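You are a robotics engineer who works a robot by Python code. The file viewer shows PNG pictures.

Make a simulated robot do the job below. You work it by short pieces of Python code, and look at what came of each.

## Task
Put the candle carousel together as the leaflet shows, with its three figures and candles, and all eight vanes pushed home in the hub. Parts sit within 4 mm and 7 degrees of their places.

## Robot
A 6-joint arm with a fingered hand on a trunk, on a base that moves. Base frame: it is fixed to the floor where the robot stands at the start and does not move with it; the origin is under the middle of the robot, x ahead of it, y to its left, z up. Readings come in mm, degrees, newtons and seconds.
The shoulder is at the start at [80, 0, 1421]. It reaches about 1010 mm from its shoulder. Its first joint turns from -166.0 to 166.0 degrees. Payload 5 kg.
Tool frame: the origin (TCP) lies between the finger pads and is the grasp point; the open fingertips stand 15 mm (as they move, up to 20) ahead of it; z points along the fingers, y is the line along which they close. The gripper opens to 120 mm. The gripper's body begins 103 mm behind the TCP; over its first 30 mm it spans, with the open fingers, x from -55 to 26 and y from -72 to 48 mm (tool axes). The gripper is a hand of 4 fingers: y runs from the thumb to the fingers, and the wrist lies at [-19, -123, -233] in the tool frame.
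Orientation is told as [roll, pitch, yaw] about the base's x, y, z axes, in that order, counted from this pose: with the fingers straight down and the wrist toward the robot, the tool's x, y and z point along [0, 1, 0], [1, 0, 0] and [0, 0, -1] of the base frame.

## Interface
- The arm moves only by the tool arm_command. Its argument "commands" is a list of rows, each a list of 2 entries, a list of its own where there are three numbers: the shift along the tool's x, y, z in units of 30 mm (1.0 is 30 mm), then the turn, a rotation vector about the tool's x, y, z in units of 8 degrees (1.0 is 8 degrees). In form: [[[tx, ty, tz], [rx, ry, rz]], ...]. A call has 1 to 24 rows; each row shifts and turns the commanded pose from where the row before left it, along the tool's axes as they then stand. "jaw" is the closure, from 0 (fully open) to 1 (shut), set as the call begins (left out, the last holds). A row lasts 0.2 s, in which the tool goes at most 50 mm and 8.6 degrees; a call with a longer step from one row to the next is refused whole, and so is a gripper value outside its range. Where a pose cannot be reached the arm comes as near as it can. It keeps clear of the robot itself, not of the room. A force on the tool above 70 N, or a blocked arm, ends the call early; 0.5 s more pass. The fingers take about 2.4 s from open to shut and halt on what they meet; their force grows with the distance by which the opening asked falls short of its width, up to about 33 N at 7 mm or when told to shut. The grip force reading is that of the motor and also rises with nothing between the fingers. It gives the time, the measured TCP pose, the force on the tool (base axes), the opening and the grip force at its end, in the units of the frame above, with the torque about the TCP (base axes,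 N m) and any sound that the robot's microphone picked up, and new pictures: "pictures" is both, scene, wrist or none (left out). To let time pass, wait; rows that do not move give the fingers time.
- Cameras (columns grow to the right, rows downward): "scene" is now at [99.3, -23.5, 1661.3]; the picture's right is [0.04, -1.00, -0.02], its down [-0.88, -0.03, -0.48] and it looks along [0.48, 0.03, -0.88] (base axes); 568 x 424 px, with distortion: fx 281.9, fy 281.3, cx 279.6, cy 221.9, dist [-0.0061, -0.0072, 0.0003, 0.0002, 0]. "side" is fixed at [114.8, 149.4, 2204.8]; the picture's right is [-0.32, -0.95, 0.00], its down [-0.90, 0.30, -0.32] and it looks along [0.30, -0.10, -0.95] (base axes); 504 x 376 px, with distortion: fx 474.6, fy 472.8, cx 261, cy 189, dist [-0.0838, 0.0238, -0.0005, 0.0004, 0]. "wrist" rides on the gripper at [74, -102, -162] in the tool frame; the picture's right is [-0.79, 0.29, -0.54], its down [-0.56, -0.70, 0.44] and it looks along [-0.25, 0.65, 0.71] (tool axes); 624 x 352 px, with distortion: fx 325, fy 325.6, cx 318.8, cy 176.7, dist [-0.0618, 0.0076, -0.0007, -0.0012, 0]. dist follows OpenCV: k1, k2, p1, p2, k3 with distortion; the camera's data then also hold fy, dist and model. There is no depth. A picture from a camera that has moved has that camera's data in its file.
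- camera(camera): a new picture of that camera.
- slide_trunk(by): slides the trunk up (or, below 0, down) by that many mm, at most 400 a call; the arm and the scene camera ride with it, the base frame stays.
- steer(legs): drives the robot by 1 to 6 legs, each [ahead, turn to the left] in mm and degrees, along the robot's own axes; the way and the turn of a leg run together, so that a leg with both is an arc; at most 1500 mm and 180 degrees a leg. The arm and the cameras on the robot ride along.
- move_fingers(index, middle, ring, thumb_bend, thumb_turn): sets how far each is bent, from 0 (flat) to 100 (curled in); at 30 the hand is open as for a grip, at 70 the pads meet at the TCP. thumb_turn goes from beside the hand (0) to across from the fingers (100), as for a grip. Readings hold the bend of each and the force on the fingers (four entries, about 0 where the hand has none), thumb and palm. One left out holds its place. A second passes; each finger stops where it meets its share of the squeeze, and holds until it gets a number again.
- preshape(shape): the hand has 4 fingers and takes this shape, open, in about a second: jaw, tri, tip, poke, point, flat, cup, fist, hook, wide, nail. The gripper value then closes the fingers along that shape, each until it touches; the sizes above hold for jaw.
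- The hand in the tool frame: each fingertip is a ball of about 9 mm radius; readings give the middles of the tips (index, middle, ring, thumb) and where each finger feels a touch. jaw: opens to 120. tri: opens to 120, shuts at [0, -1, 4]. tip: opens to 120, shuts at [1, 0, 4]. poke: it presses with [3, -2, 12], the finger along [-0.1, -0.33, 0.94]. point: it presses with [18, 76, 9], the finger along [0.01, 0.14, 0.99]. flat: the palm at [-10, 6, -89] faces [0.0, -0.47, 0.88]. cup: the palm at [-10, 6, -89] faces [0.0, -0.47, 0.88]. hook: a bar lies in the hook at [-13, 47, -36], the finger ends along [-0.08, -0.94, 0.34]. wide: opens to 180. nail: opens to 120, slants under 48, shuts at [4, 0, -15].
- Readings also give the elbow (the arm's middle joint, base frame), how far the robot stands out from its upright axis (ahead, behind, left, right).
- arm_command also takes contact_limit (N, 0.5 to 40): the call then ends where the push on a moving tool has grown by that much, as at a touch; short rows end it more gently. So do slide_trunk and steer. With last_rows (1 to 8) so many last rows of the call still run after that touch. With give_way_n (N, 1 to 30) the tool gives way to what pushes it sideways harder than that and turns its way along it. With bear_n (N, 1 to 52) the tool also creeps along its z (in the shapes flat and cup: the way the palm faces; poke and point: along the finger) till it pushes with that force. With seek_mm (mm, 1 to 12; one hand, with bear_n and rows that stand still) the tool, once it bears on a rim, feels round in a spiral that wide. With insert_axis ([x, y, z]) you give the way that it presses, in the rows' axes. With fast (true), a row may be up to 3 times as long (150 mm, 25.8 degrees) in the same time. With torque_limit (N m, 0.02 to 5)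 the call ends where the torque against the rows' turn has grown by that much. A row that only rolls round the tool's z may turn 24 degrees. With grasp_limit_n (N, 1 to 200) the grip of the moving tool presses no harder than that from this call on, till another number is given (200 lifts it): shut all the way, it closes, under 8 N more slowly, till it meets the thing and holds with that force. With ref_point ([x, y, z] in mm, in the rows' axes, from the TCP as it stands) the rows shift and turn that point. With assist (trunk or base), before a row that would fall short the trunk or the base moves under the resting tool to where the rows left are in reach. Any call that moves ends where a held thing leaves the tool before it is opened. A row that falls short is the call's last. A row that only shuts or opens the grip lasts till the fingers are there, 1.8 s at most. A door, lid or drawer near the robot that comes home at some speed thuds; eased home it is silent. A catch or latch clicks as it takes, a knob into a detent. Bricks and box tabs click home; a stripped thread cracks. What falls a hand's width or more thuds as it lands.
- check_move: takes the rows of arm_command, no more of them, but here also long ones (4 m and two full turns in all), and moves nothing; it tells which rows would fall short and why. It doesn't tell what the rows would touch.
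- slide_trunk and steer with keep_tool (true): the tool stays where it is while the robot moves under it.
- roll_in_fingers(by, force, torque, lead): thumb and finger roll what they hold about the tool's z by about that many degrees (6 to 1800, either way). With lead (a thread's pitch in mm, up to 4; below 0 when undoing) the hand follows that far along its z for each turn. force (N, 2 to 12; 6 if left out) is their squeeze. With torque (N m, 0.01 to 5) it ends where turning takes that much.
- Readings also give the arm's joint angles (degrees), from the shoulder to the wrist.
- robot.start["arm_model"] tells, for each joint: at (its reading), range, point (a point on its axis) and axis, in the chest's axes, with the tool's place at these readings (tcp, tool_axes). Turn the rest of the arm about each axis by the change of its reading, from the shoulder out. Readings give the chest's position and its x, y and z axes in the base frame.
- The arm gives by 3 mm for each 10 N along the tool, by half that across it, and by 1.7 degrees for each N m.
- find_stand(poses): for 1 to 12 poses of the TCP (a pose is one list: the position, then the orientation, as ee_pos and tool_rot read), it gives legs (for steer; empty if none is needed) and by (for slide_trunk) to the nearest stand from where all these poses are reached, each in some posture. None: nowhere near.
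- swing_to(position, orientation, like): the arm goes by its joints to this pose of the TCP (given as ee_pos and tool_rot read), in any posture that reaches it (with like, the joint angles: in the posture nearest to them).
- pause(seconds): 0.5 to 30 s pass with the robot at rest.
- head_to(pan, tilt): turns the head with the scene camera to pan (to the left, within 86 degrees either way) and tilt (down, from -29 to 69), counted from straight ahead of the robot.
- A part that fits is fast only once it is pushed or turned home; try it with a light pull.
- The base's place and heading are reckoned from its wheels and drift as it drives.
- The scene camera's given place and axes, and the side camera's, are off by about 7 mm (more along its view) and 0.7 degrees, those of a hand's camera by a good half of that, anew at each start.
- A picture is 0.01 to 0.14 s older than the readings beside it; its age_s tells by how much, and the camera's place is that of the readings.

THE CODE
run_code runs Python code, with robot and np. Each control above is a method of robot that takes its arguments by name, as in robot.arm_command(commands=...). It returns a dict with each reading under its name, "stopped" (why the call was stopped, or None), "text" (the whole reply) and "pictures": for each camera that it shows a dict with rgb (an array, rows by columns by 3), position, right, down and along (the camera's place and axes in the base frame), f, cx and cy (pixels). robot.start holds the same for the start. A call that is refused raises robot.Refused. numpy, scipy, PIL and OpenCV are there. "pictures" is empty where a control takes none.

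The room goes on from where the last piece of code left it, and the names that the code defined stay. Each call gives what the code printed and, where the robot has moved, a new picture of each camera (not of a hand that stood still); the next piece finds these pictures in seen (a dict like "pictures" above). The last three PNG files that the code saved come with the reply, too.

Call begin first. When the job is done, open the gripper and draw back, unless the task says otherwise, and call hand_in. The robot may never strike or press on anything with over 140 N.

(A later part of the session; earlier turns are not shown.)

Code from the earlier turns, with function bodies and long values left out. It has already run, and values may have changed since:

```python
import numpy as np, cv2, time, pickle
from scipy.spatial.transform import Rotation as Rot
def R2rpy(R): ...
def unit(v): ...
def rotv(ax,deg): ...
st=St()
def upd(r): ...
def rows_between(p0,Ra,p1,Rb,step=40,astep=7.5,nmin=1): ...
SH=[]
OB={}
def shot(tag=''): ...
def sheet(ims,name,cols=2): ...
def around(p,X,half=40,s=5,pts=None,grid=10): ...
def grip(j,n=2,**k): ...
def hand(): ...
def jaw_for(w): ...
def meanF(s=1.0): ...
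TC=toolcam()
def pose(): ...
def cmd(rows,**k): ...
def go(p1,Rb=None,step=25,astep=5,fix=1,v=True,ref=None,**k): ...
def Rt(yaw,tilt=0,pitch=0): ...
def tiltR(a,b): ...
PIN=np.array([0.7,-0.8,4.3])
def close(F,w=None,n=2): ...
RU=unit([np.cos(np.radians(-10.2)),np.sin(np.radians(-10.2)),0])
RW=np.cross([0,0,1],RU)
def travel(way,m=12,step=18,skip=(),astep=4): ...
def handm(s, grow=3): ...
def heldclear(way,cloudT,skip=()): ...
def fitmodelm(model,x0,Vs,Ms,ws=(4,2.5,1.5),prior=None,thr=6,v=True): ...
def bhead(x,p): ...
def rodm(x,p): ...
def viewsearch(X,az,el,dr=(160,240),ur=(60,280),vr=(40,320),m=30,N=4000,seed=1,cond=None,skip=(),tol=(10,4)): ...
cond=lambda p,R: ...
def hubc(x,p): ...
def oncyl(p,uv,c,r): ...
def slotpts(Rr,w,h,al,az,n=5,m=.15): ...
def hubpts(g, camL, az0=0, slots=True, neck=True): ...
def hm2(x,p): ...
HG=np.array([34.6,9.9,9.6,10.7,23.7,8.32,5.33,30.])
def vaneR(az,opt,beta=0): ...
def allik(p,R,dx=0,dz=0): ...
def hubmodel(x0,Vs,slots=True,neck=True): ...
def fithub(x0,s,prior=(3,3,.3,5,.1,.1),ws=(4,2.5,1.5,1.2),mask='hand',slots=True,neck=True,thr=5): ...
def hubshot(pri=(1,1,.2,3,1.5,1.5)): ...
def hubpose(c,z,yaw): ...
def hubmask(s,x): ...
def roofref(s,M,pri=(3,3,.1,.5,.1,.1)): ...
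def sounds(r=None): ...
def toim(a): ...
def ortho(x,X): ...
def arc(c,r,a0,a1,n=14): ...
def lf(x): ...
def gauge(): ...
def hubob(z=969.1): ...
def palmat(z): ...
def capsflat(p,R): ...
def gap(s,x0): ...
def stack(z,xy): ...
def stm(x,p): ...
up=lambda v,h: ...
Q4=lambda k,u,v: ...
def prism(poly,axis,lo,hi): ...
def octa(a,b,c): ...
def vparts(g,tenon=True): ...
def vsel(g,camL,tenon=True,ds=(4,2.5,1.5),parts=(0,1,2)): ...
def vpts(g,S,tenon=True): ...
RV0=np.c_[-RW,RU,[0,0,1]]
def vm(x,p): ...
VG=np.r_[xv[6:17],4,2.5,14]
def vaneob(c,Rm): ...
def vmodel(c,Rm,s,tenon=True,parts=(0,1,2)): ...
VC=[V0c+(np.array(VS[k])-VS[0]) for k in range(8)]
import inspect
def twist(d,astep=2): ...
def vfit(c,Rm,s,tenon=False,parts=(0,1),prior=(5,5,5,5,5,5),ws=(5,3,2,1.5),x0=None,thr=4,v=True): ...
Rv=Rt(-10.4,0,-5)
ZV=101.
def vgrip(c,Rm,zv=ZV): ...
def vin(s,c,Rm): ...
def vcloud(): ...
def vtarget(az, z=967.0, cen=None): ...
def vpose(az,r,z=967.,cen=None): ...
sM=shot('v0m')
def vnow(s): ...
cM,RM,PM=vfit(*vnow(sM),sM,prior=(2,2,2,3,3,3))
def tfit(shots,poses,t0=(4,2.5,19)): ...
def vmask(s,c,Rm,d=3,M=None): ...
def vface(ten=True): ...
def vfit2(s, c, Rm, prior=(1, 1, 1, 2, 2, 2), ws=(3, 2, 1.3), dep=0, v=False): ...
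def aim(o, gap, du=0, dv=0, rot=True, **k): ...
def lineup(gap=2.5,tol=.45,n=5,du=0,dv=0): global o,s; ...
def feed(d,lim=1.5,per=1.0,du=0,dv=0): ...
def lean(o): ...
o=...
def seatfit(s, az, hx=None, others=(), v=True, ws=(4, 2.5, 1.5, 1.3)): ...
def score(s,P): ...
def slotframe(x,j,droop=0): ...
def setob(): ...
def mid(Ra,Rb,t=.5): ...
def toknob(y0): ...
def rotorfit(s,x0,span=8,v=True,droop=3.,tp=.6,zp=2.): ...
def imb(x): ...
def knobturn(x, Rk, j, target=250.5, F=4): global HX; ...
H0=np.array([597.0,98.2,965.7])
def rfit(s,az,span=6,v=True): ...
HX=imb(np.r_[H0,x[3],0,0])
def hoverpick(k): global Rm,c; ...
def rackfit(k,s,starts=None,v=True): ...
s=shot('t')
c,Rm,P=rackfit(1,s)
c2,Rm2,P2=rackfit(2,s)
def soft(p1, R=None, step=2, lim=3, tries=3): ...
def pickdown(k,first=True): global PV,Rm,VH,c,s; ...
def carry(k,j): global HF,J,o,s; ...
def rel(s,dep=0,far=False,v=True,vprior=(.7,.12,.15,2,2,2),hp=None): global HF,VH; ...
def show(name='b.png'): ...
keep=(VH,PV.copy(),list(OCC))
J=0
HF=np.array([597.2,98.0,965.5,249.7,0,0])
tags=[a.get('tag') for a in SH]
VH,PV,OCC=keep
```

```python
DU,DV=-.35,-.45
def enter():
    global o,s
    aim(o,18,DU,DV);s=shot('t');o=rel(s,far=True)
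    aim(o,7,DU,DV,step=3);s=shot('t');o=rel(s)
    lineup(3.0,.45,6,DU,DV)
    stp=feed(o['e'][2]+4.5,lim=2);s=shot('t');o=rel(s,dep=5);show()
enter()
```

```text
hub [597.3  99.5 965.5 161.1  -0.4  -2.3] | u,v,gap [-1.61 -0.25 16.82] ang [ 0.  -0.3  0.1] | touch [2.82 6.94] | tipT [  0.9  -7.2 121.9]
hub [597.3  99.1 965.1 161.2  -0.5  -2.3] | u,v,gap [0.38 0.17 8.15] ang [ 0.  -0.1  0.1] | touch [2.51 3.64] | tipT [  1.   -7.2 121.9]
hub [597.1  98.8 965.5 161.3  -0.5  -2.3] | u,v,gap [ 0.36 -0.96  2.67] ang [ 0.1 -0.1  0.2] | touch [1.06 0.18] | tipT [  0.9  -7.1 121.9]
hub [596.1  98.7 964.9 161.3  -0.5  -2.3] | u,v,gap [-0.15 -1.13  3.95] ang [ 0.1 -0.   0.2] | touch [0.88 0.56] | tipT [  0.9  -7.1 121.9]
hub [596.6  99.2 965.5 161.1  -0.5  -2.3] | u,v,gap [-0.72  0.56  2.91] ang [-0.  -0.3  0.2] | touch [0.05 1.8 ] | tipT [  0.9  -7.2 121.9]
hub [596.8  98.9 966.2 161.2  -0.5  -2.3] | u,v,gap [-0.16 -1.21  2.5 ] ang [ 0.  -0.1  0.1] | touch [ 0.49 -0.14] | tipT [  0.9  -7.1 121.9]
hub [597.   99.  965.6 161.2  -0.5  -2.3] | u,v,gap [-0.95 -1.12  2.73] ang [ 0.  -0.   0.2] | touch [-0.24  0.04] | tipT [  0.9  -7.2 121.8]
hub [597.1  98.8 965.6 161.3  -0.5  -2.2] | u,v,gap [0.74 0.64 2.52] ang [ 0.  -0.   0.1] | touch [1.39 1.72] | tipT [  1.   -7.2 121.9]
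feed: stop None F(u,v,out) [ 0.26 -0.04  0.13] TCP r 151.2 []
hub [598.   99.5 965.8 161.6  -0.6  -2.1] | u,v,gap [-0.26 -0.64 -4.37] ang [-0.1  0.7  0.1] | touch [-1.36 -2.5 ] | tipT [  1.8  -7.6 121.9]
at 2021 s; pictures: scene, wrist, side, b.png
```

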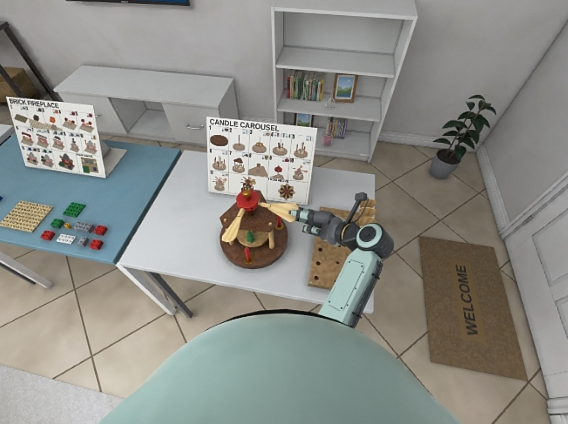

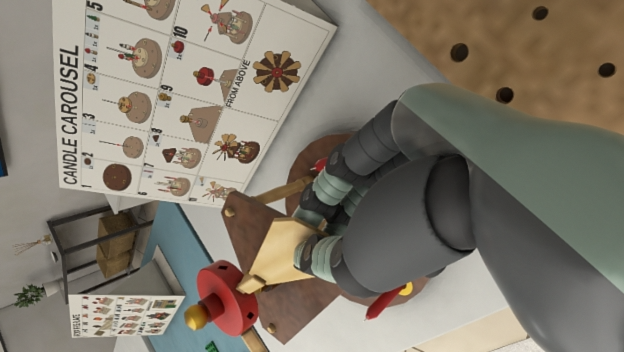

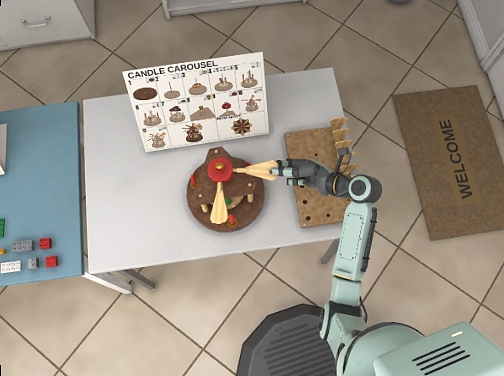

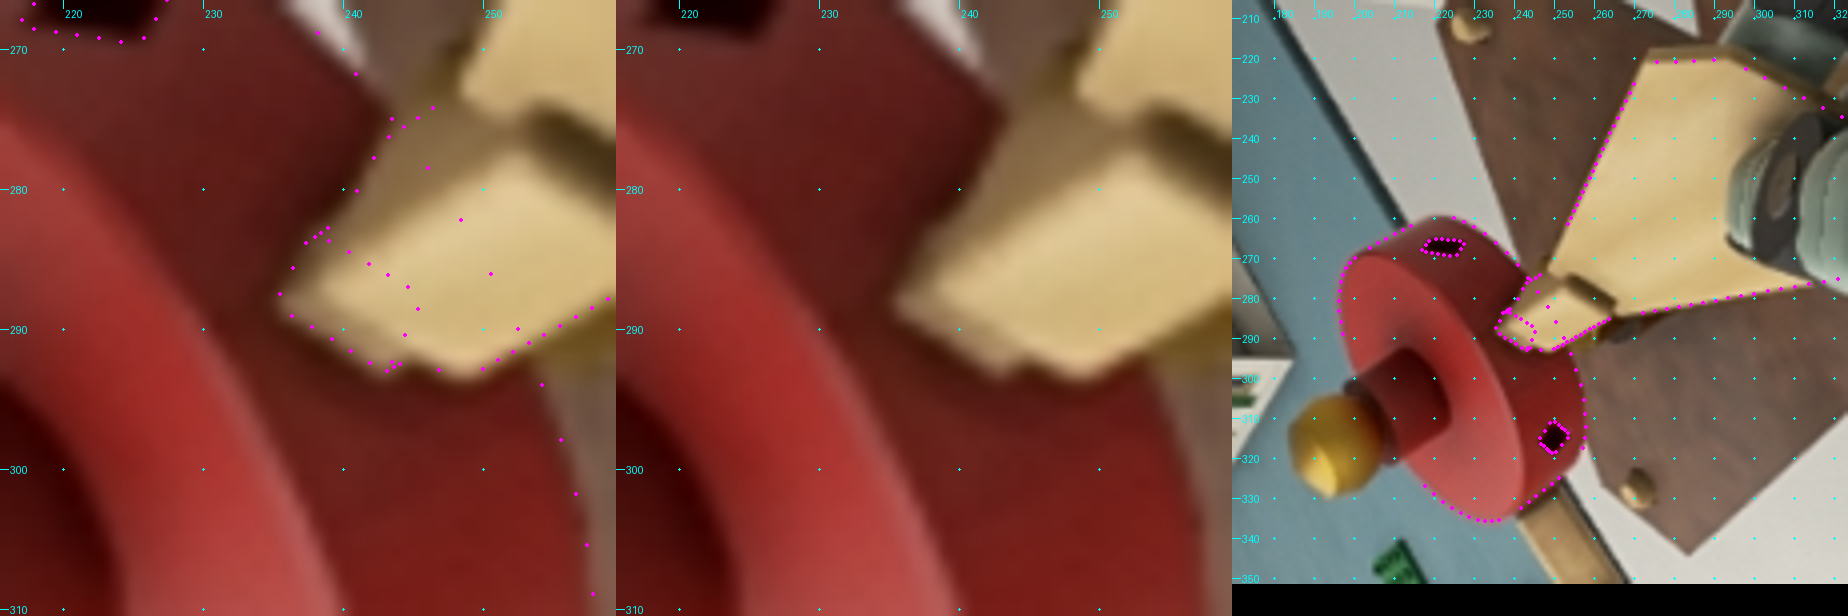

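```python
def lean(o): return float((o['xh'][:2]-HF[:2])@-o['Rw'][:2,2])
def home():
    global o,s
    hp=(1.5,1.5,1,2,.7,.7)
    stp=feed(max(1,14.5+o['e'][2]),lim=2,per=1.5);s=shot('t');o=rel(s,dep=17,hp=hp)
    assert o['e'][2]<-12,'not in'
    for i in range(6):
        stp=feed(3 if i==0 else 1.5,lim=2,per=.75);s=shot('t');o=rel(s,dep=17,hp=hp);print('   lean %.1f'%lean(o))
        if st.f[2]>.9 or lean(o)>5: break
    assert o['e0'][1]<-6.0,'not home'
    show('a.png')
    for i in range(4):
        if lean(o)<2.4: break
        feed(-min(3,lean(o)-1.4),lim=5,per=.75);s=shot('t');o=rel(s,dep=17,hp=hp);print('   lean %.1f'%lean(o))
def letgo():
    global s,HX
    p,R=pose();go(p-[0,0,3],step=1.5,fix=0,v=False)
    grip(jaw_for(10),n=2);grip(jaw_for(30),n=2)
    p,R=pose();go(p-[0,0,4],step=2,fix=0,v=False);hand();go(p-[0,0,4]+o['Rw'][:,2]*36,step=5,fix=0)
    oth=[HF[3]+45*j for j in OCC];OCC.append(J)
    s=shot('seat');x,P=rotorfit(s,imb(np.r_[H0,HF[3]-1,0,0]),span=8,zp=1,tp=.7)
    HX=imb(np.r_[H0,x[3],0,0]);setob()
    sheet([around(s,slotframe(x,J)[0],22,14),around(s,slotframe(x,J)[0],77,4,pts=P)],'b.png',2)
home();letgo()
```

```text
feed: stop None F(u,v,out) [0.02 0.49 0.  ] TCP r 140.9 []
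hub [597.1  99.5 965.7 161.7  -0.7  -2.1] | u,v,gap [ -0.26  -0.51 -15.22] ang [-0.4  1.2  0.3] | touch [-3.99 -6.97] | tipT [  2.6  -8.1 121.8]
feed: stop None F(u,v,out) [ 0.35 -0.1   0.26] TCP r 140.2 []
hub [597.4  99.3 965.2 161.9  -0.8  -2. ] | u,v,gap [ -0.27  -0.49 -15.53] ang [-0.6  1.3  0.4] | touch [-4.03 -7.06] | tipT [  1.9  -8.6 121.8]
   lean -0.2
feed: stop None F(u,v,out) [0.01 0.2  0.63] TCP r 137.2 []
hub [598.9 101.1 966.9 161.1  -0.9  -1.7] | u,v,gap [  0.07  -0.13 -16.45] ang [-1.2  1.   0.9] | touch [-4.02 -6.9 ] | tipT [  2.3  -8.6 121.8]
   lean 2.0
feed: stop None F(u,v,out) [-0.08  0.37  0.39] TCP r 136.3 []
hub [597.5 102.3 965.5 161.2  -1.2  -1.8] | u,v,gap [  0.21  -0.14 -16.54] ang [-1.2  0.6  0.3] | touch [-3.92 -6.9 ] | tipT [  1.1  -8.4 121.8]
   lean 2.7
feed: stop None F(u,v,out) [-0.22 -0.1   1.36] TCP r 135.0 []
hub [598.9 104.2 965.9 160.4  -1.3  -1.4] | u,v,gap [  0.35  -0.49 -16.15] ang [-2.   0.5  0.9] | touch [-3.74 -6.91] | tipT [  2.2  -8.5 121.8]
   lean 5.1
feed: stop None F(u,v,out) [-0.45 -0.14  0.13] TCP r 137.1 []
hub [597.2 102.1 965.6 160.4  -0.9  -1.8] | u,v,gap [  0.4   -0.45 -16.2 ] ang [-2.1  0.1  0.6] | touch [-3.85 -6.95] | tipT [  1.9  -9.8 121.7]
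   lean 2.5
feed: stop None F(u,v,out) [-0.38  0.12  0.15] TCP r 138.3 []
hub [597.4 100.4 965.2 160.7  -0.8  -1.9] | u,v,gap [  0.37  -0.31 -16.29] ang [-1.2  0.2  0.5] | touch [-3.86 -7.01] | tipT [  1.6  -8.6 121.8]
   lean 0.9
  w 10.1 gf 0.0 ff [0.0, 0.1, 0.0, 0.0, 0.0, 0.0] tips [[11.3, 13.4, 4.6], [-11.4, 12.9, 4.9], [-33.3, -7.9, -65.7], [-0.2, -14.7, 4.1]] 
  w 28.8 gf 0.1 ff [0.0, 0.0, 0.0, 0.0, 0.0, 0.0] tips [[11.0, 23.9, 4.8], [-10.6, 24.2, 4.7], [-33.3, -7.9, -65.7], [0.6, -24.1, 3.6]] 
  w 28.9 gf 0.1 ff [0.1, 0.0, 0.0, 0.0, 0.0, 0.0] tips [[11.0, 23.9, 4.8], [-10.6, 24.2, 4.7], [-33.3, -7.9, -65.7], [-0.1, -24.3, 3.7]] 
t 2054.1 pos [538.9, -67.9, 959.3] rot [84.4, 55.4, -24.8] F [-1.0, 1.1, 0.5] M [0.0, -0.01, -0.02] w 28.9 gf 0.1 stop: None
fit [597.12  99.34 966.55 160.42  -0.18  -2.46   3.02] med [(0.19, 66), (0.18, 57)]
at 2054 s; pictures: scene, wrist, side, a.png, b.png
```

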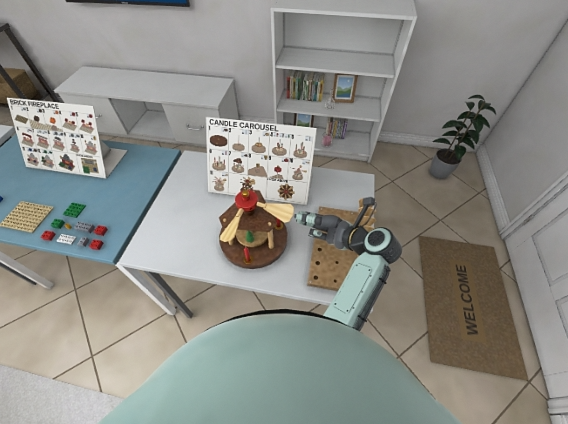

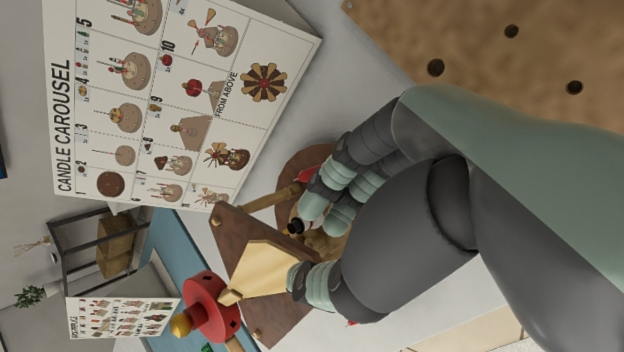

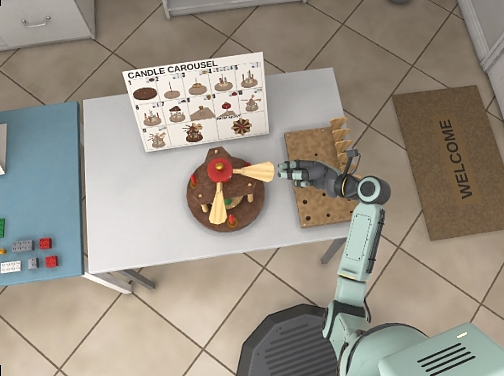

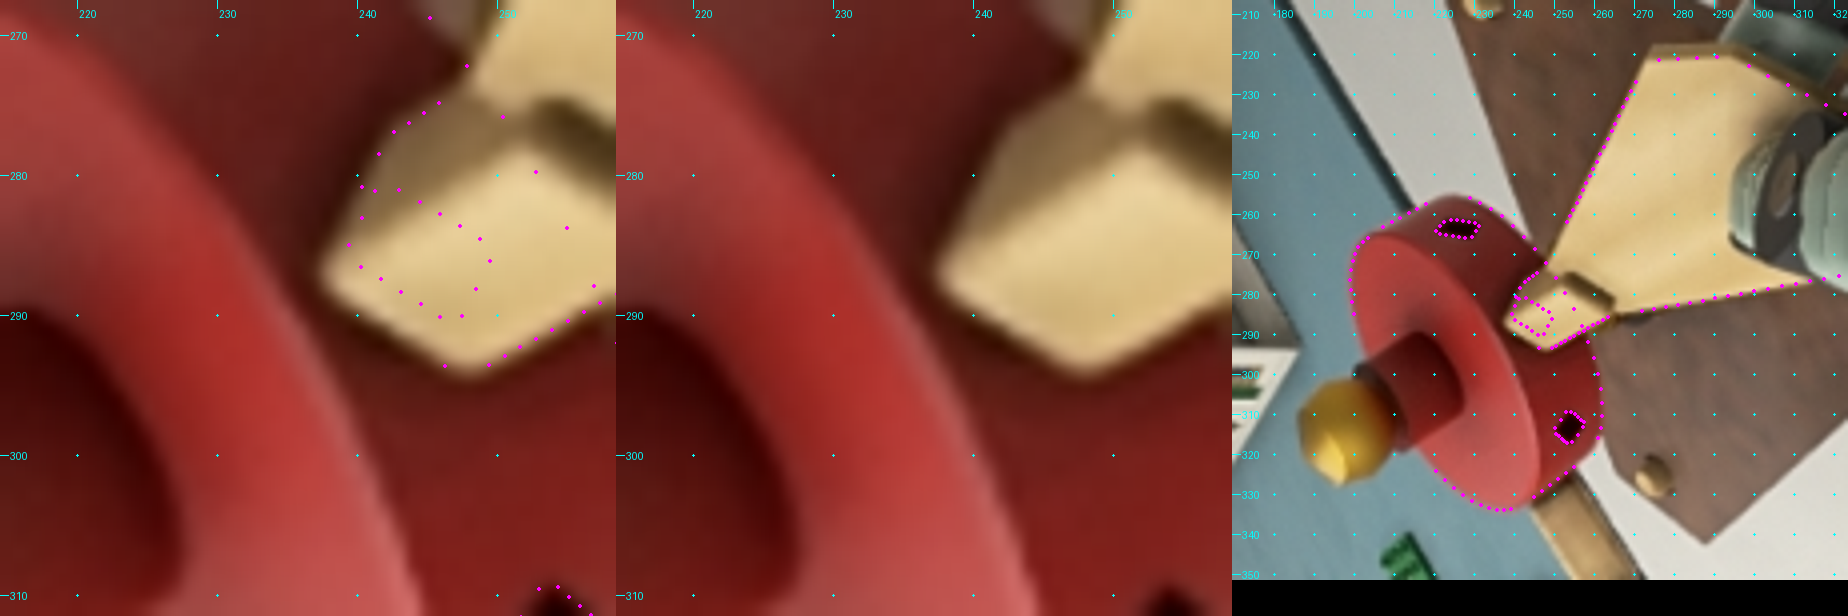

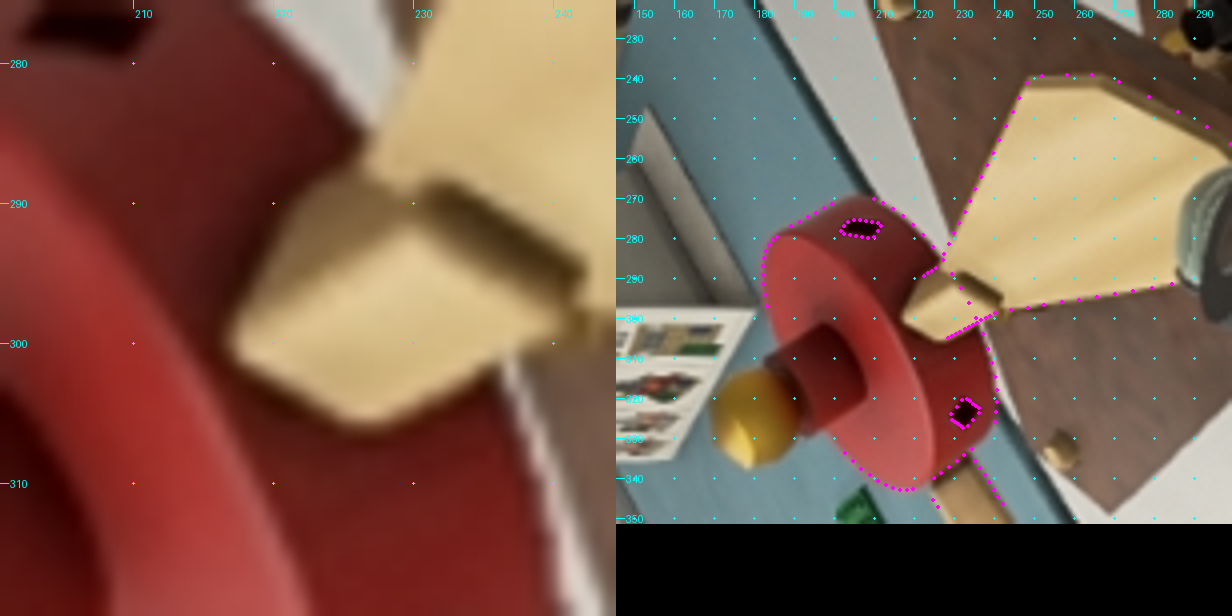

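```python
def knobturn(x,Rk,j,target=250.5,F=4):
    global HX
    K=x[:3]+tiltR(x[4],x[5])@np.array([0,0,31.]);K[2]=996.5
    go(K+[0,0,18]-Rk@PIN,Rk,step=8,fix=0,v=False);soft(K-Rk@PIN,Rk,step=4,lim=3)
    close(F,w=26)
    s=shot('k');x,P=rfit(s,x[3],6);d=(target-x[3]-45*j+180)%360-180;print('turn',d)
    assert -39<R2rpy(pose()[1])[2]+d<64
    n=max(1,int(np.ceil(abs(d)/48)))
    for i in range(n):
        twist(d/n);s=shot('k');x,P=rfit(s,x[3]+d/n,6);hand()
    e=(target-x[3]-45*j+180)%360-180
    if 2<abs(e)<7: twist(e);x[3]+=e
    upd(robot.pause(seconds=.5))
    grip(jaw_for(36),n=3);p,R=pose();go(p+[0,0,52],step=8,fix=0)
    s=shot('k');x,P=rfit(s,x[3],8)
    HX=imb(np.r_[H0,x[3],0,0]);setob();return s,x,P
def turnfor(j,y0=60,target=250.5):
    Rk=toknob(y0);s=shot('k');x,P=rfit(s,HX[3],8);i1=around(s,x[:3],90,4,pts=P)
    s,x,P=knobturn(x,Rk,j,target)
    sheet([i1,around(s,x[:3],90,4,pts=P)],'b.png',2)
turnfor(4)
```

```text
[535.11 -81.75 966.82] [ 84.31  55.38 -24.86] clear (25.6, 'f1', 'rv2') ikerr 0.0 jump 1 [ 33.76   9.79   0.   100.23  55.43 -92.86  69.23]
[ 534.14  -84.58 1020.82] [ 66.51  39.93 -23.78] clear (29.6, 'f1', 'rv2') ikerr 0.0 jump 3 [  32.07   16.94    0.    105.69   50.73 -102.77   56.3 ]
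[ 590.  -40. 1058.] [ 0.05 -2.86 18.09] clear (44.6, 'f1', 'rv2') ikerr 0.0 jump 5 [   9.34   27.15    0.    114.32   17.4  -104.42  -18.24]
t 2067.3 pos [589.7, -39.9, 1056.9] rot [0.4, -2.5, 17.6] F [-0.3, 0.7, 0.1] M [-0.02, 0.01, 0.01] w 28.9 gf 0.0 stop: None
  w 35.3 gf 0.0 ff [0.0, 0.1, 0.1, 0.0, 0.0, 0.0] tips [[1.3, 26.7, 4.8], [-10.8, -4.4, -55.4], [-33.6, -8.0, -64.6], [0.1, -29.2, 4.2]] 
[ 597.   97. 1050.] [ 0.05 -2.86 58.09] clear (34.9, 'f0', 'hub') ikerr 0.0 jump 4 [   2.21   32.48    0.    103.05   36.26 -108.79  -40.7 ]
t 2074.7 pos [598.5, 97.0, 1049.2] rot [0.4, -2.6, 57.8] F [-0.6, -0.5, 1.5] M [0.02, 0.02, 0.01] w 35.3 gf 0.1 stop: None
fit [597.21  98.85 965.71 160.35  -0.22  -1.96   1.99] med [(0.13, 49), (0.24, 68)]
  w 20.9 gf 0.8 ff [0.5, 0.1, 0.0, 0.0, 0.5, 0.0] tips [[0.4, 18.3, 4.7], [-10.8, -3.8, -58.5], [-33.2, -8.2, -68.0], [-0.3, -20.1, 3.7]] [[1.3, 9.9, 4.9], None, None, [0.4, -11.9, 3.4]]
  w 21.7 gf 3.9 ff [2.8, 0.0, 0.0, 0.0, 2.8, 0.0] tips [[2.7, 17.1, 4.8], [-10.9, -4.2, -62.8], [-32.9, -8.7, -72.8], [-0.8, -20.8, 3.3]] [[2.4, 10.1, 3.6], None, None, [-0.6, -12.2, 3.0]]
  w 21.8 gf 4.6 ff [2.8, 0.0, 0.1, 0.1, 2.9, 0.0] tips [[2.7, 17.1, 4.8], [-10.6, -4.4, -65.2], [-33.0, -6.0, -74.1], [1.4, -19.7, 2.9]] [[1.8, 9.6, 3.6], None, None, [0.9, -11.6, 2.3]]
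fit [597.52  98.62 965.72 164.04  -0.09  -1.96   1.42] med [(0.21, 41), (0.35, 75)]
turn -93.53543810139848
t 2091.9 pos [596.9, 99.7, 1000.6] rot [0.3, -2.7, 11.3] F [-0.8, -0.9, 0.2] M [-0.01, 0.0, -0.02] w 20.2 gf 4.3 stop: None
fit [598.6   99.79 965.72 117.57  -0.76  -1.43   2.3 ] med [(0.13, 39), (0.29, 76)]
  w 20.2 gf 4.3 ff [2.8, 0.0, 0.0, 0.0, 3.1, 0.0] tips [[2.2, 18.2, 4.8], [-10.6, -4.4, -65.2], [-33.0, -6.0, -74.1], [0.5, -20.6, 3.1]] [[1.6, 10.1, 4.1], None, None, [1.3, -12.3, 3.0]]
t 2099.2 pos [597.3, 99.6, 999.6] rot [0.0, -2.7, -35.7] F [-0.8, -0.4, 0.0] M [0.01, -0.03, 0.02] w 21.2 gf 3.9 stop: None
fit [598.01  99.52 965.72  69.37  -1.97   0.65   2.24] med [(0.22, 39), (0.28, 78)]
  w 21.2 gf 3.9 ff [2.7, 0.1, 0.1, 0.0, 2.8, 0.0] tips [[2.2, 18.2, 4.8], [-10.6, -4.4, -65.2], [-33.0, -6.0, -74.1], [0.4, -20.1, 3.5]] [[1.8, 10.5, 4.1], None, None, [1.1, -11.5, 2.6]]
  w 37.1 gf 0.0 ff [0.1, 0.1, 0.0, 0.0, 0.0, 0.0] tips [[0.0, 27.5, 5.0], [-10.5, -4.9, -56.3], [-32.9, -8.4, -65.9], [-0.3, -28.1, 2.6]] 
t 2105.5 pos [597.3, 99.7, 1052.2] rot [0.0, -2.7, -35.7] F [-0.2, -0.6, -0.1] M [-0.04, -0.02, -0.03] w 37.1 gf 0.0 stop: None
fit [597.94  98.99 965.73  71.25  -1.98  -0.72   2.22] med [(0.23, 51), (0.24, 72)]
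at 2106 s; pictures: scene, wrist, side, b.png
```

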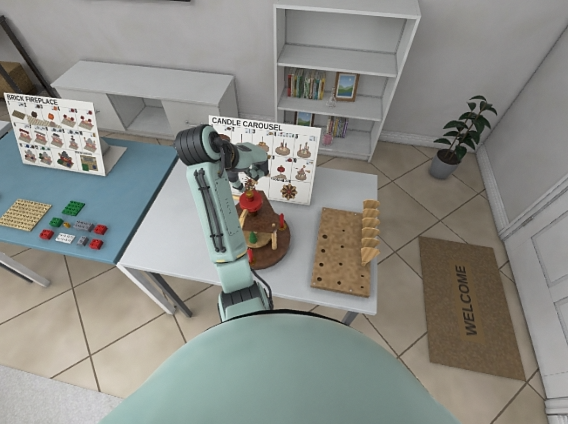

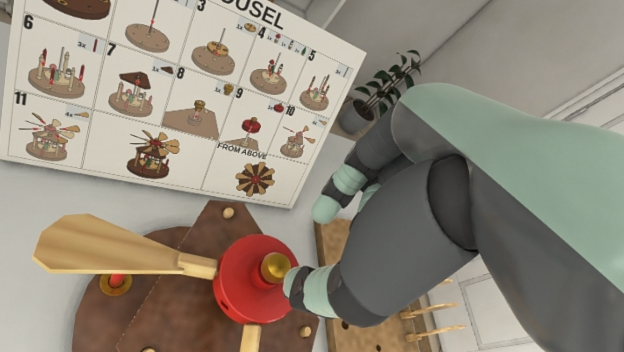

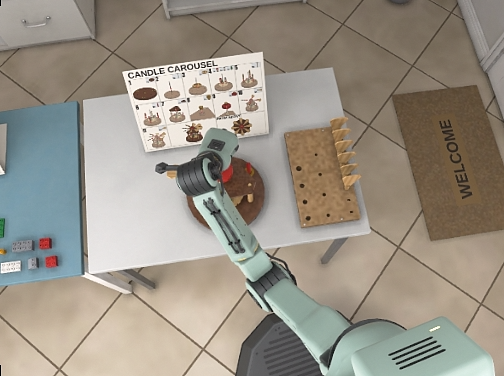

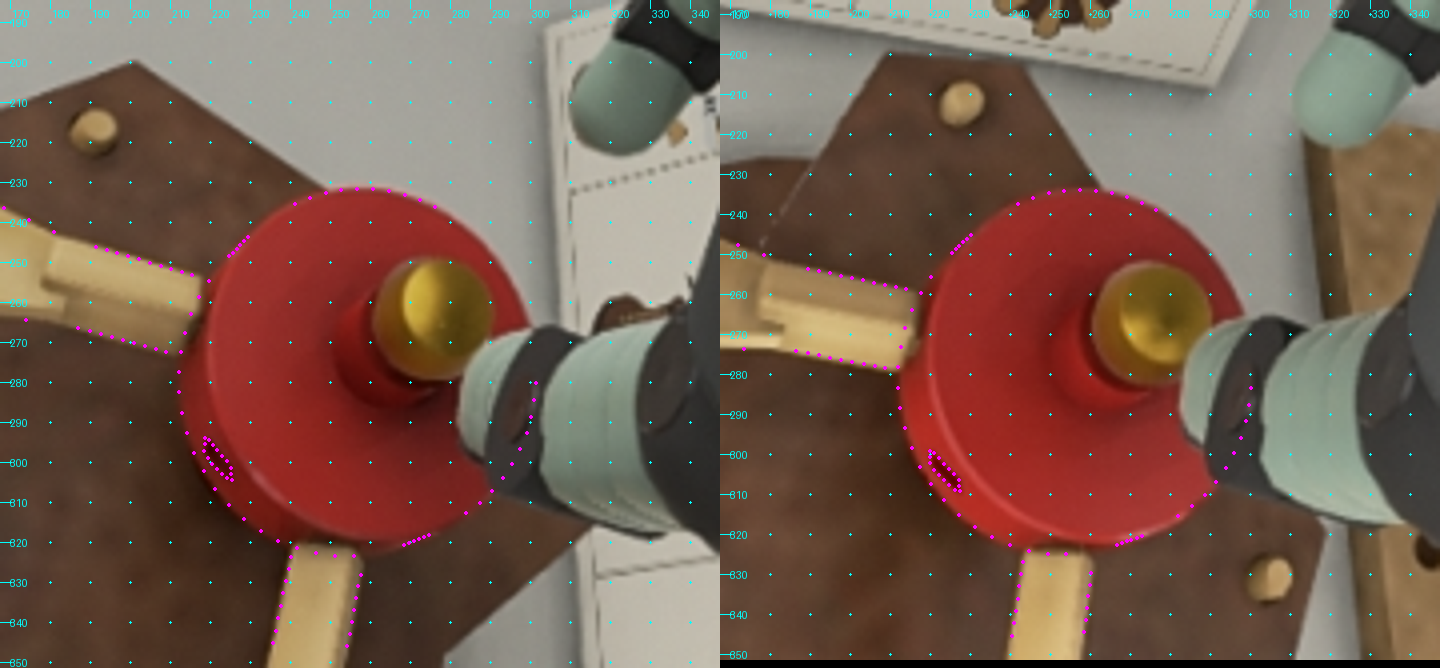

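```python
def hoverpick(k):
    global c,Rm,s
    OB['vane%d'%k]=vaneob(VC[k],RV0)
    g=vgrip(VC[k],RV0)
    travel([(np.array([590,-40,1055.]),Rt(-10,0,-3)),(np.array([g[0]*.5+295,-170,1020.]),Rv),(g+[0,0,85],Rv)],step=18,astep=4)
    upd(robot.preshape(shape='tri'));grip(jaw_for(12.5),n=4,grasp_limit_n=12)
    s=shot('va');c,Rm,P=rackfit(k,s)
    i1=around(s,c+[0,0,70],70,5,pts=P)
    g=vgrip(c,Rm);go(g+Rm[:,2]*34-RU*1.5,Rv,step=10,v=False)
    s=shot('vb');c,Rm,P=rackfit(k,s)
    print('blade top in tool',s['tR'].T@(c+Rm@[0,0,113]-s['tp']))
    sheet([i1,around(s,c+[0,0,80],70,5,pts=P)],'a.png',2)
hoverpick(2)
```

```text
[ 590.  -40. 1055.] [  0.  -3. -10.] clear (41.8, 'th', 'hub') ikerr 0.0 jump 7 [   3.92   23.74    0.    120.63   -3.65 -103.91    3.37]
[ 538.86 -170.   1020.  ] [  0.   -5.  -10.4] clear (137.7, 'th', 'hub') ikerr 0.0 jump 4 [ 23.02  16.71   0.   123.18   9.01 -98.01  -8.47]
[ 487.72 -277.32  954.25] [  0.   -5.  -10.4] clear (63.1, 'f0', 'vane3') ikerr 0.0 jump 3 [ 39.56  12.41   0.   115.71  19.64 -89.6  -22.9 ]
t 2121.5 pos [486.5, -275.7, 953.9] rot [-0.1, -4.9, -10.8] F [-0.1, 0.5, 0.3] M [0.0, 0.01, 0.01] w 37.1 gf 0.0 stop: None
  w 12.7 gf 0.1 ff [0.0, 0.0, 0.0, 0.0, 0.1, 0.0] tips [[10.6, 14.9, 5.7], [-11.5, 15.0, 5.1], [-32.8, -8.0, -64.9], [0.1, -16.1, 3.2]] 
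rack 2 score 23.0 off [-0.1  1.3 -0. ] top(RU,RW) [0.8 0.9] yaw -10.1
rack 2 score 25.1 off [-0.8  0.9 -0. ] top(RU,RW) [0.2 0.8] yaw -9.9
blade top in tool [ 0.33 -0.24 25.8 ]
at 2131 s; pictures: scene, wrist, side, a.png
```

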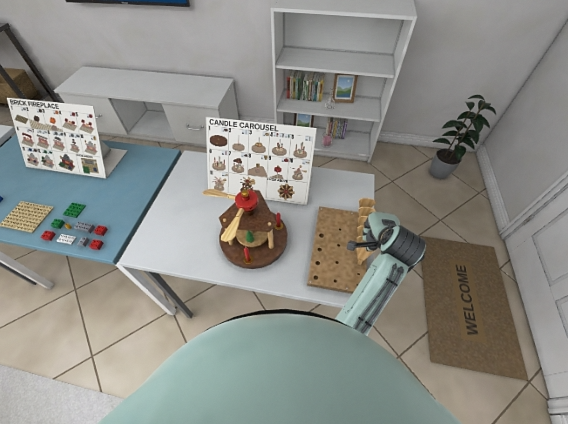

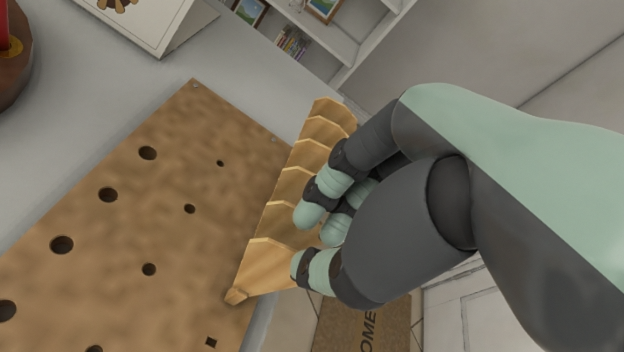

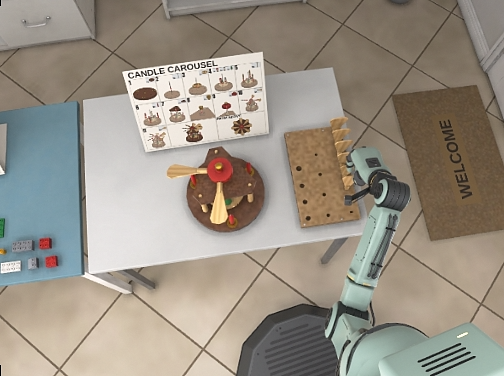

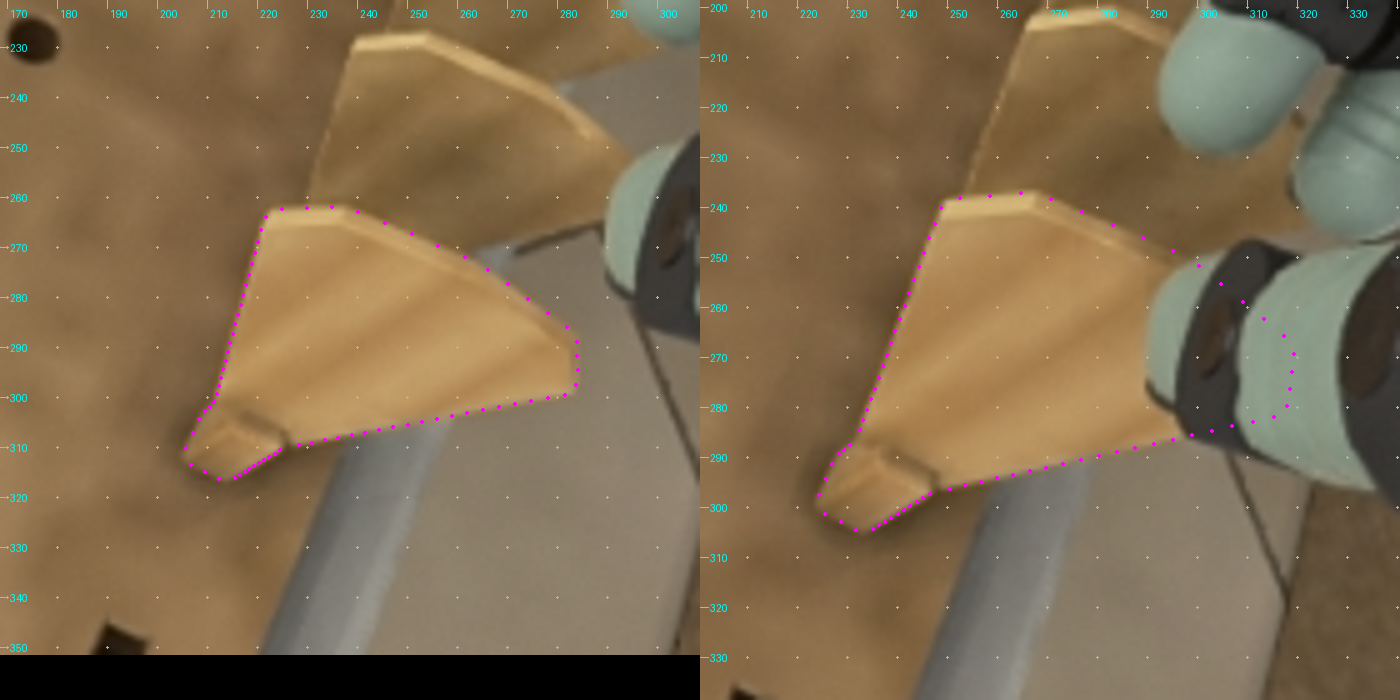

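```python
src=inspect.getsource(pickdown).replace("PV[1]=-0.2","PV[1]-=0.3").replace("'b.png'","'a.png'");exec(src)
pickdown(2)
assert abs(PV[1])<1.5 and abs(PV[0])<2.5 and 1<PV[2]<7 and st.r['finger_force']>9
carry(2,4);show()
```

```text
to lean back by 3.6
  w 12.7 gf 0.0 ff [0.0, 0.0, 0.0, 0.0, 0.0, 0.1] tips [[10.6, 14.9, 5.7], [-11.5, 15.0, 5.1], [-32.8, -8.0, -64.9], [0.1, -16.1, 3.2]] 
rack 2 score 27.8 off [-0.7  0.7 -0. ] top(RU,RW) [-0.8  0.5] yaw -10.2
blade at pinch in tool [0.65 4.   4.93]
  w 1.1 gf 11.9 ff [4.5, 4.1, 0.0, 0.0, 8.6, 0.0] tips [[11.6, 7.5, 5.0], [-10.7, 7.5, 4.5], [-33.1, -8.1, -69.0], [0.6, -9.4, 2.7]] [[10.5, 0.2, 3.9], [-12.0, 0.3, 3.3], None, [-0.8, -3.0, 3.1]]
  w 1.1 gf 11.7 ff [6.1, 5.0, 0.0, 0.0, 11.0, 0.0] tips [[12.0, 7.7, 4.8], [-12.2, 7.9, 3.7], [-32.9, -6.2, -77.9], [0.6, -9.4, 2.7]] [[11.7, -0.9, 3.9], [-11.7, 1.2, 4.7], None, [-0.4, -2.7, 3.4]]
[-0.06  0.06 -0.12]
rack 2 score 27.5 off [-0.8  0.1 -0. ] top(RU,RW) [-5.6  0.4] yaw -8.9
pinch [-0.44 -1.21  3.74] tipT [ -0.68  -6.39 121.63]
Traceback (most recent call last):
  File "code242", line 3, in <module>
    assert abs(PV[1])<1.5 and abs(PV[0])<2.5 and 1<PV[2]<7 and st.r['finger_force']>9
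           ^^^^^^^^^^^^^^^^^^^^^^^^^^^^^^^^^^^^^^^^^^^^^^^^^^^^^^^^^^^^^^^^^^^^^^^^^^
AssertionError
at 2142 s; pictures: scene, wrist, side, a.png
```

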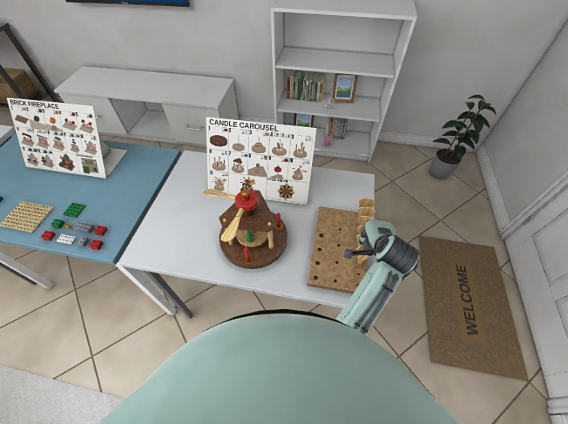

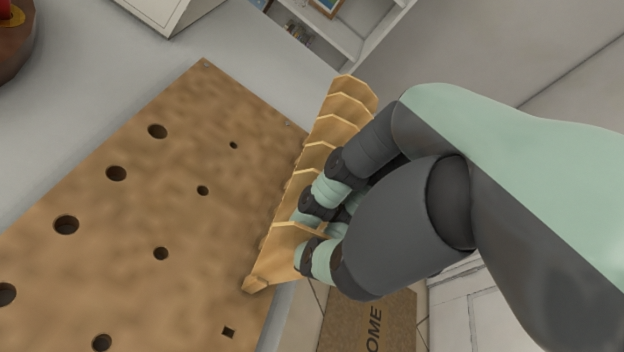

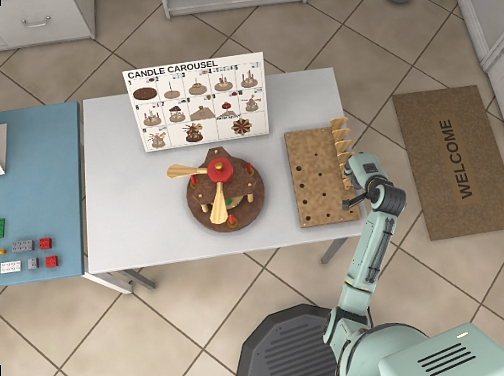

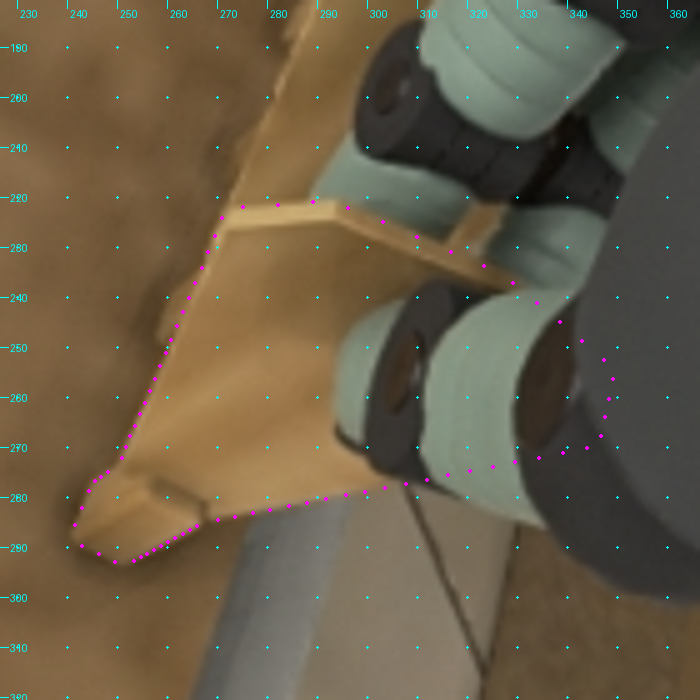

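```python
carry(2,4);show()
```

```text
held clear [(np.float64(40.7), 'vane3'), (np.float64(50.6), 'vane3'), (np.float64(37.7), 'hub')]
[ 473.46 -273.82  956.24] [ -0.02  -4.98 -10.46] clear (53.0, 'f0', 'vane3') ikerr 0.0 jump 5 [ 37.5   10.69   0.   118.33  17.49 -90.03 -21.69]
[ 493.68 -205.    985.  ] [ 37.76  24.44 -31.32] clear (78.8, 'f1', 'vane3') ikerr 0.0 jump 6 [  38.91   20.29    0.    107.04   32.99 -108.97   27.65]
[533.9  -90.25 970.4 ] [ 82.61  60.03 -26.53] clear (81.4, 'f2', 'vane3') ikerr 0.0 jump 5 [ 34.36  11.67   0.    99.51  54.36 -96.78  73.34]
t 2158.7 pos [533.0, -89.8, 971.6] rot [83.0, 60.3, -26.1] F [0.2, 0.2, -0.3] M [0.0, 0.02, 0.01] w 0.1 gf 11.9 stop: None
  w 0.1 gf 11.9 ff [5.5, 5.4, 0.0, 0.1, 10.8, 0.0] tips [[11.8, 6.7, 5.5], [-10.7, 7.4, 4.4], [-33.0, -5.7, -78.7], [0.2, -10.0, 2.7]] [[10.1, 0.6, 4.8], [-11.2, 1.1, 3.9], None, [-1.1, -1.7, 3.1]]
hub [596.4 100.  965.5  71.5  -2.1  -0.8] | u,v,gap [-4.41 -6.01 43.22] ang [-2.5  3.6 -4.4] | touch [6.6  9.69] | tipT [  3.5 -11.1 121.2]
at 2159 s; pictures: scene, wrist, side, b.png
```

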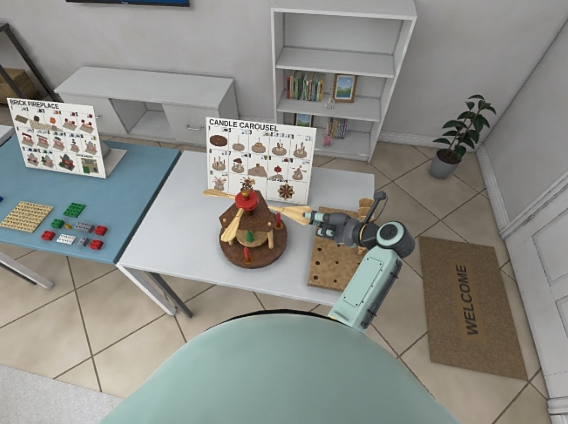

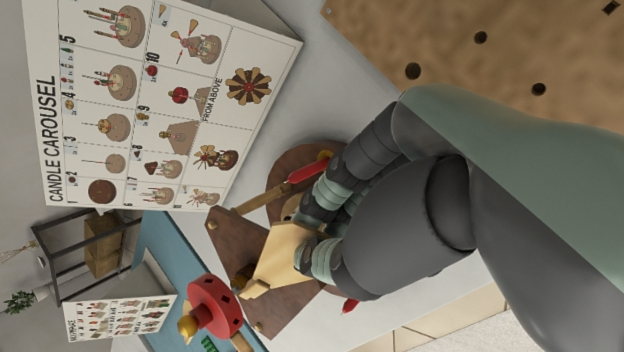

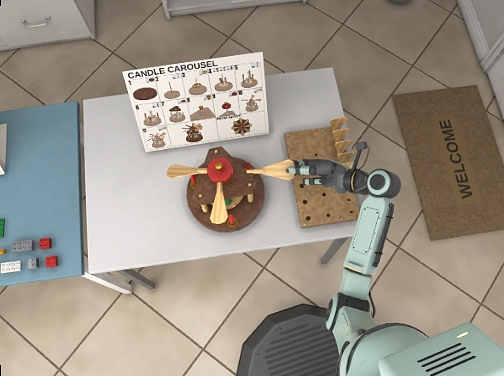

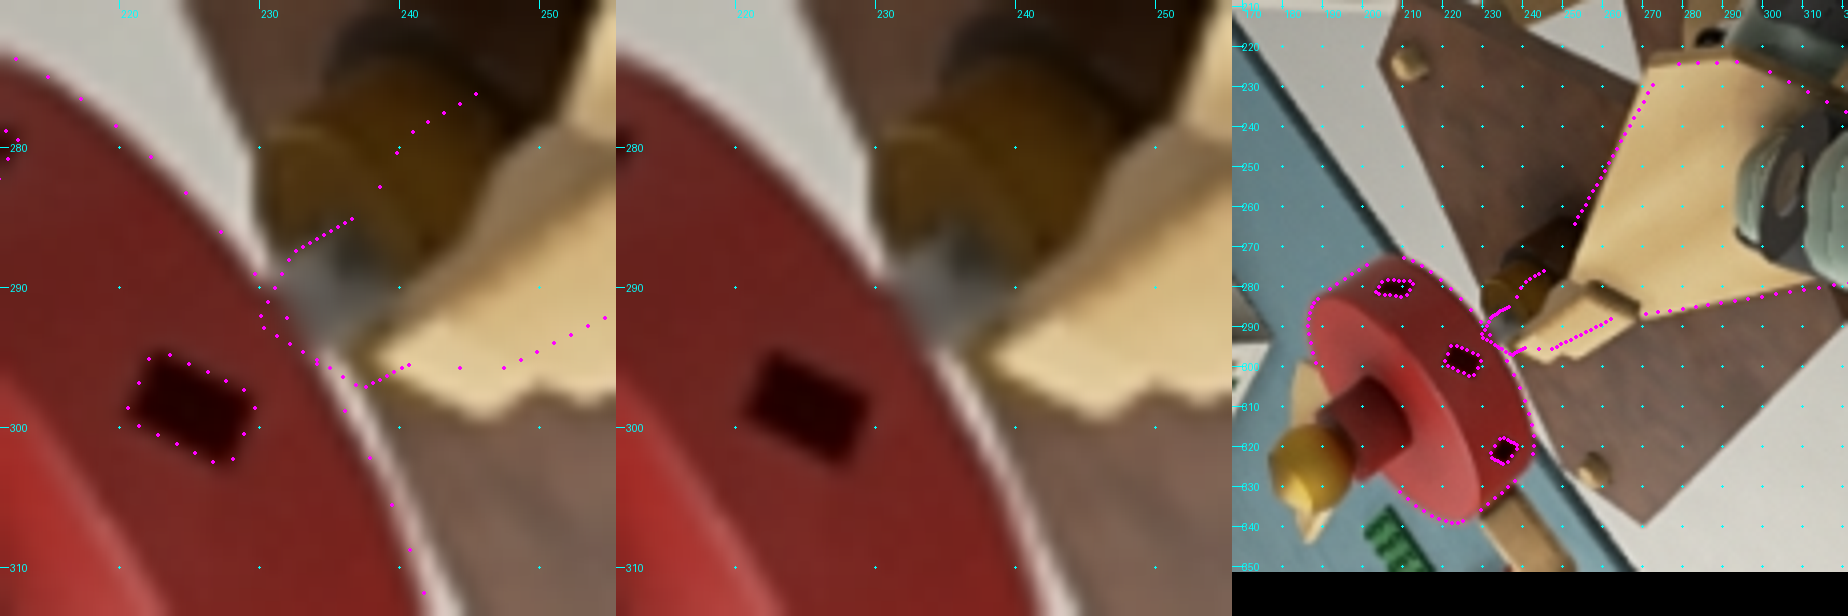

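```python
def research(s,span=6.,stepd=.5):
    global VH
    R0_=VH[1];g=VH[0]+R0_@[0,0,ZV];g=np.array([np.clip(g[0],PV[0]-1,PV[0]+1),PV[1],PV[2]])
    F=np.vstack([a[0] for a in vface()]);hw,ht=VG[8],VG[9]
    S=vsel(VG,R0_.T@(TC['position']-(g-R0_@[0,0,ZV])),True,ds=(4,2.0,1.0),parts=(1,2));X=np.vstack([F,vpts(VG,S)[0]])-[0,0,ZV]
    best=[]
    for a in np.arange(-span,span+.1,stepd):
        for b in np.arange(-span,span+.1,stepd):
            Rn=R0_@Rot.from_rotvec([a,b,0],degrees=True).as_matrix();best.append((score(s,(X@Rn.T+g)@s['tR'].T+s['tp']),a,b,Rn))
    sc,a,b,Rn=max(best,key=lambda t:t[0]);VH=[g-Rn@[0,0,ZV],Rn];print('search',round(sc,1),a,b)
VH=list(vin([a for a in SH if a.get('tag')=='vd'][-1],c,Rm))
research(s);HF=HX.copy();o=rel(s,far=True);show()
src=inspect.getsource(carry).replace("o=rel(s,far=True)","research(s);o=rel(s,far=True)");exec(src)
```

```text
search 29.7 -1.5 -2.0
hub [596.4 100.  965.5  71.5  -2.1  -0.8] | u,v,gap [ 3.36 -4.79 43.43] ang [-1.9 -1.2 -1.4] | touch [15.65 11.2 ] | tipT [ -4.2  -9.6 121.1]
at 2159 s; pictures: b.png
```

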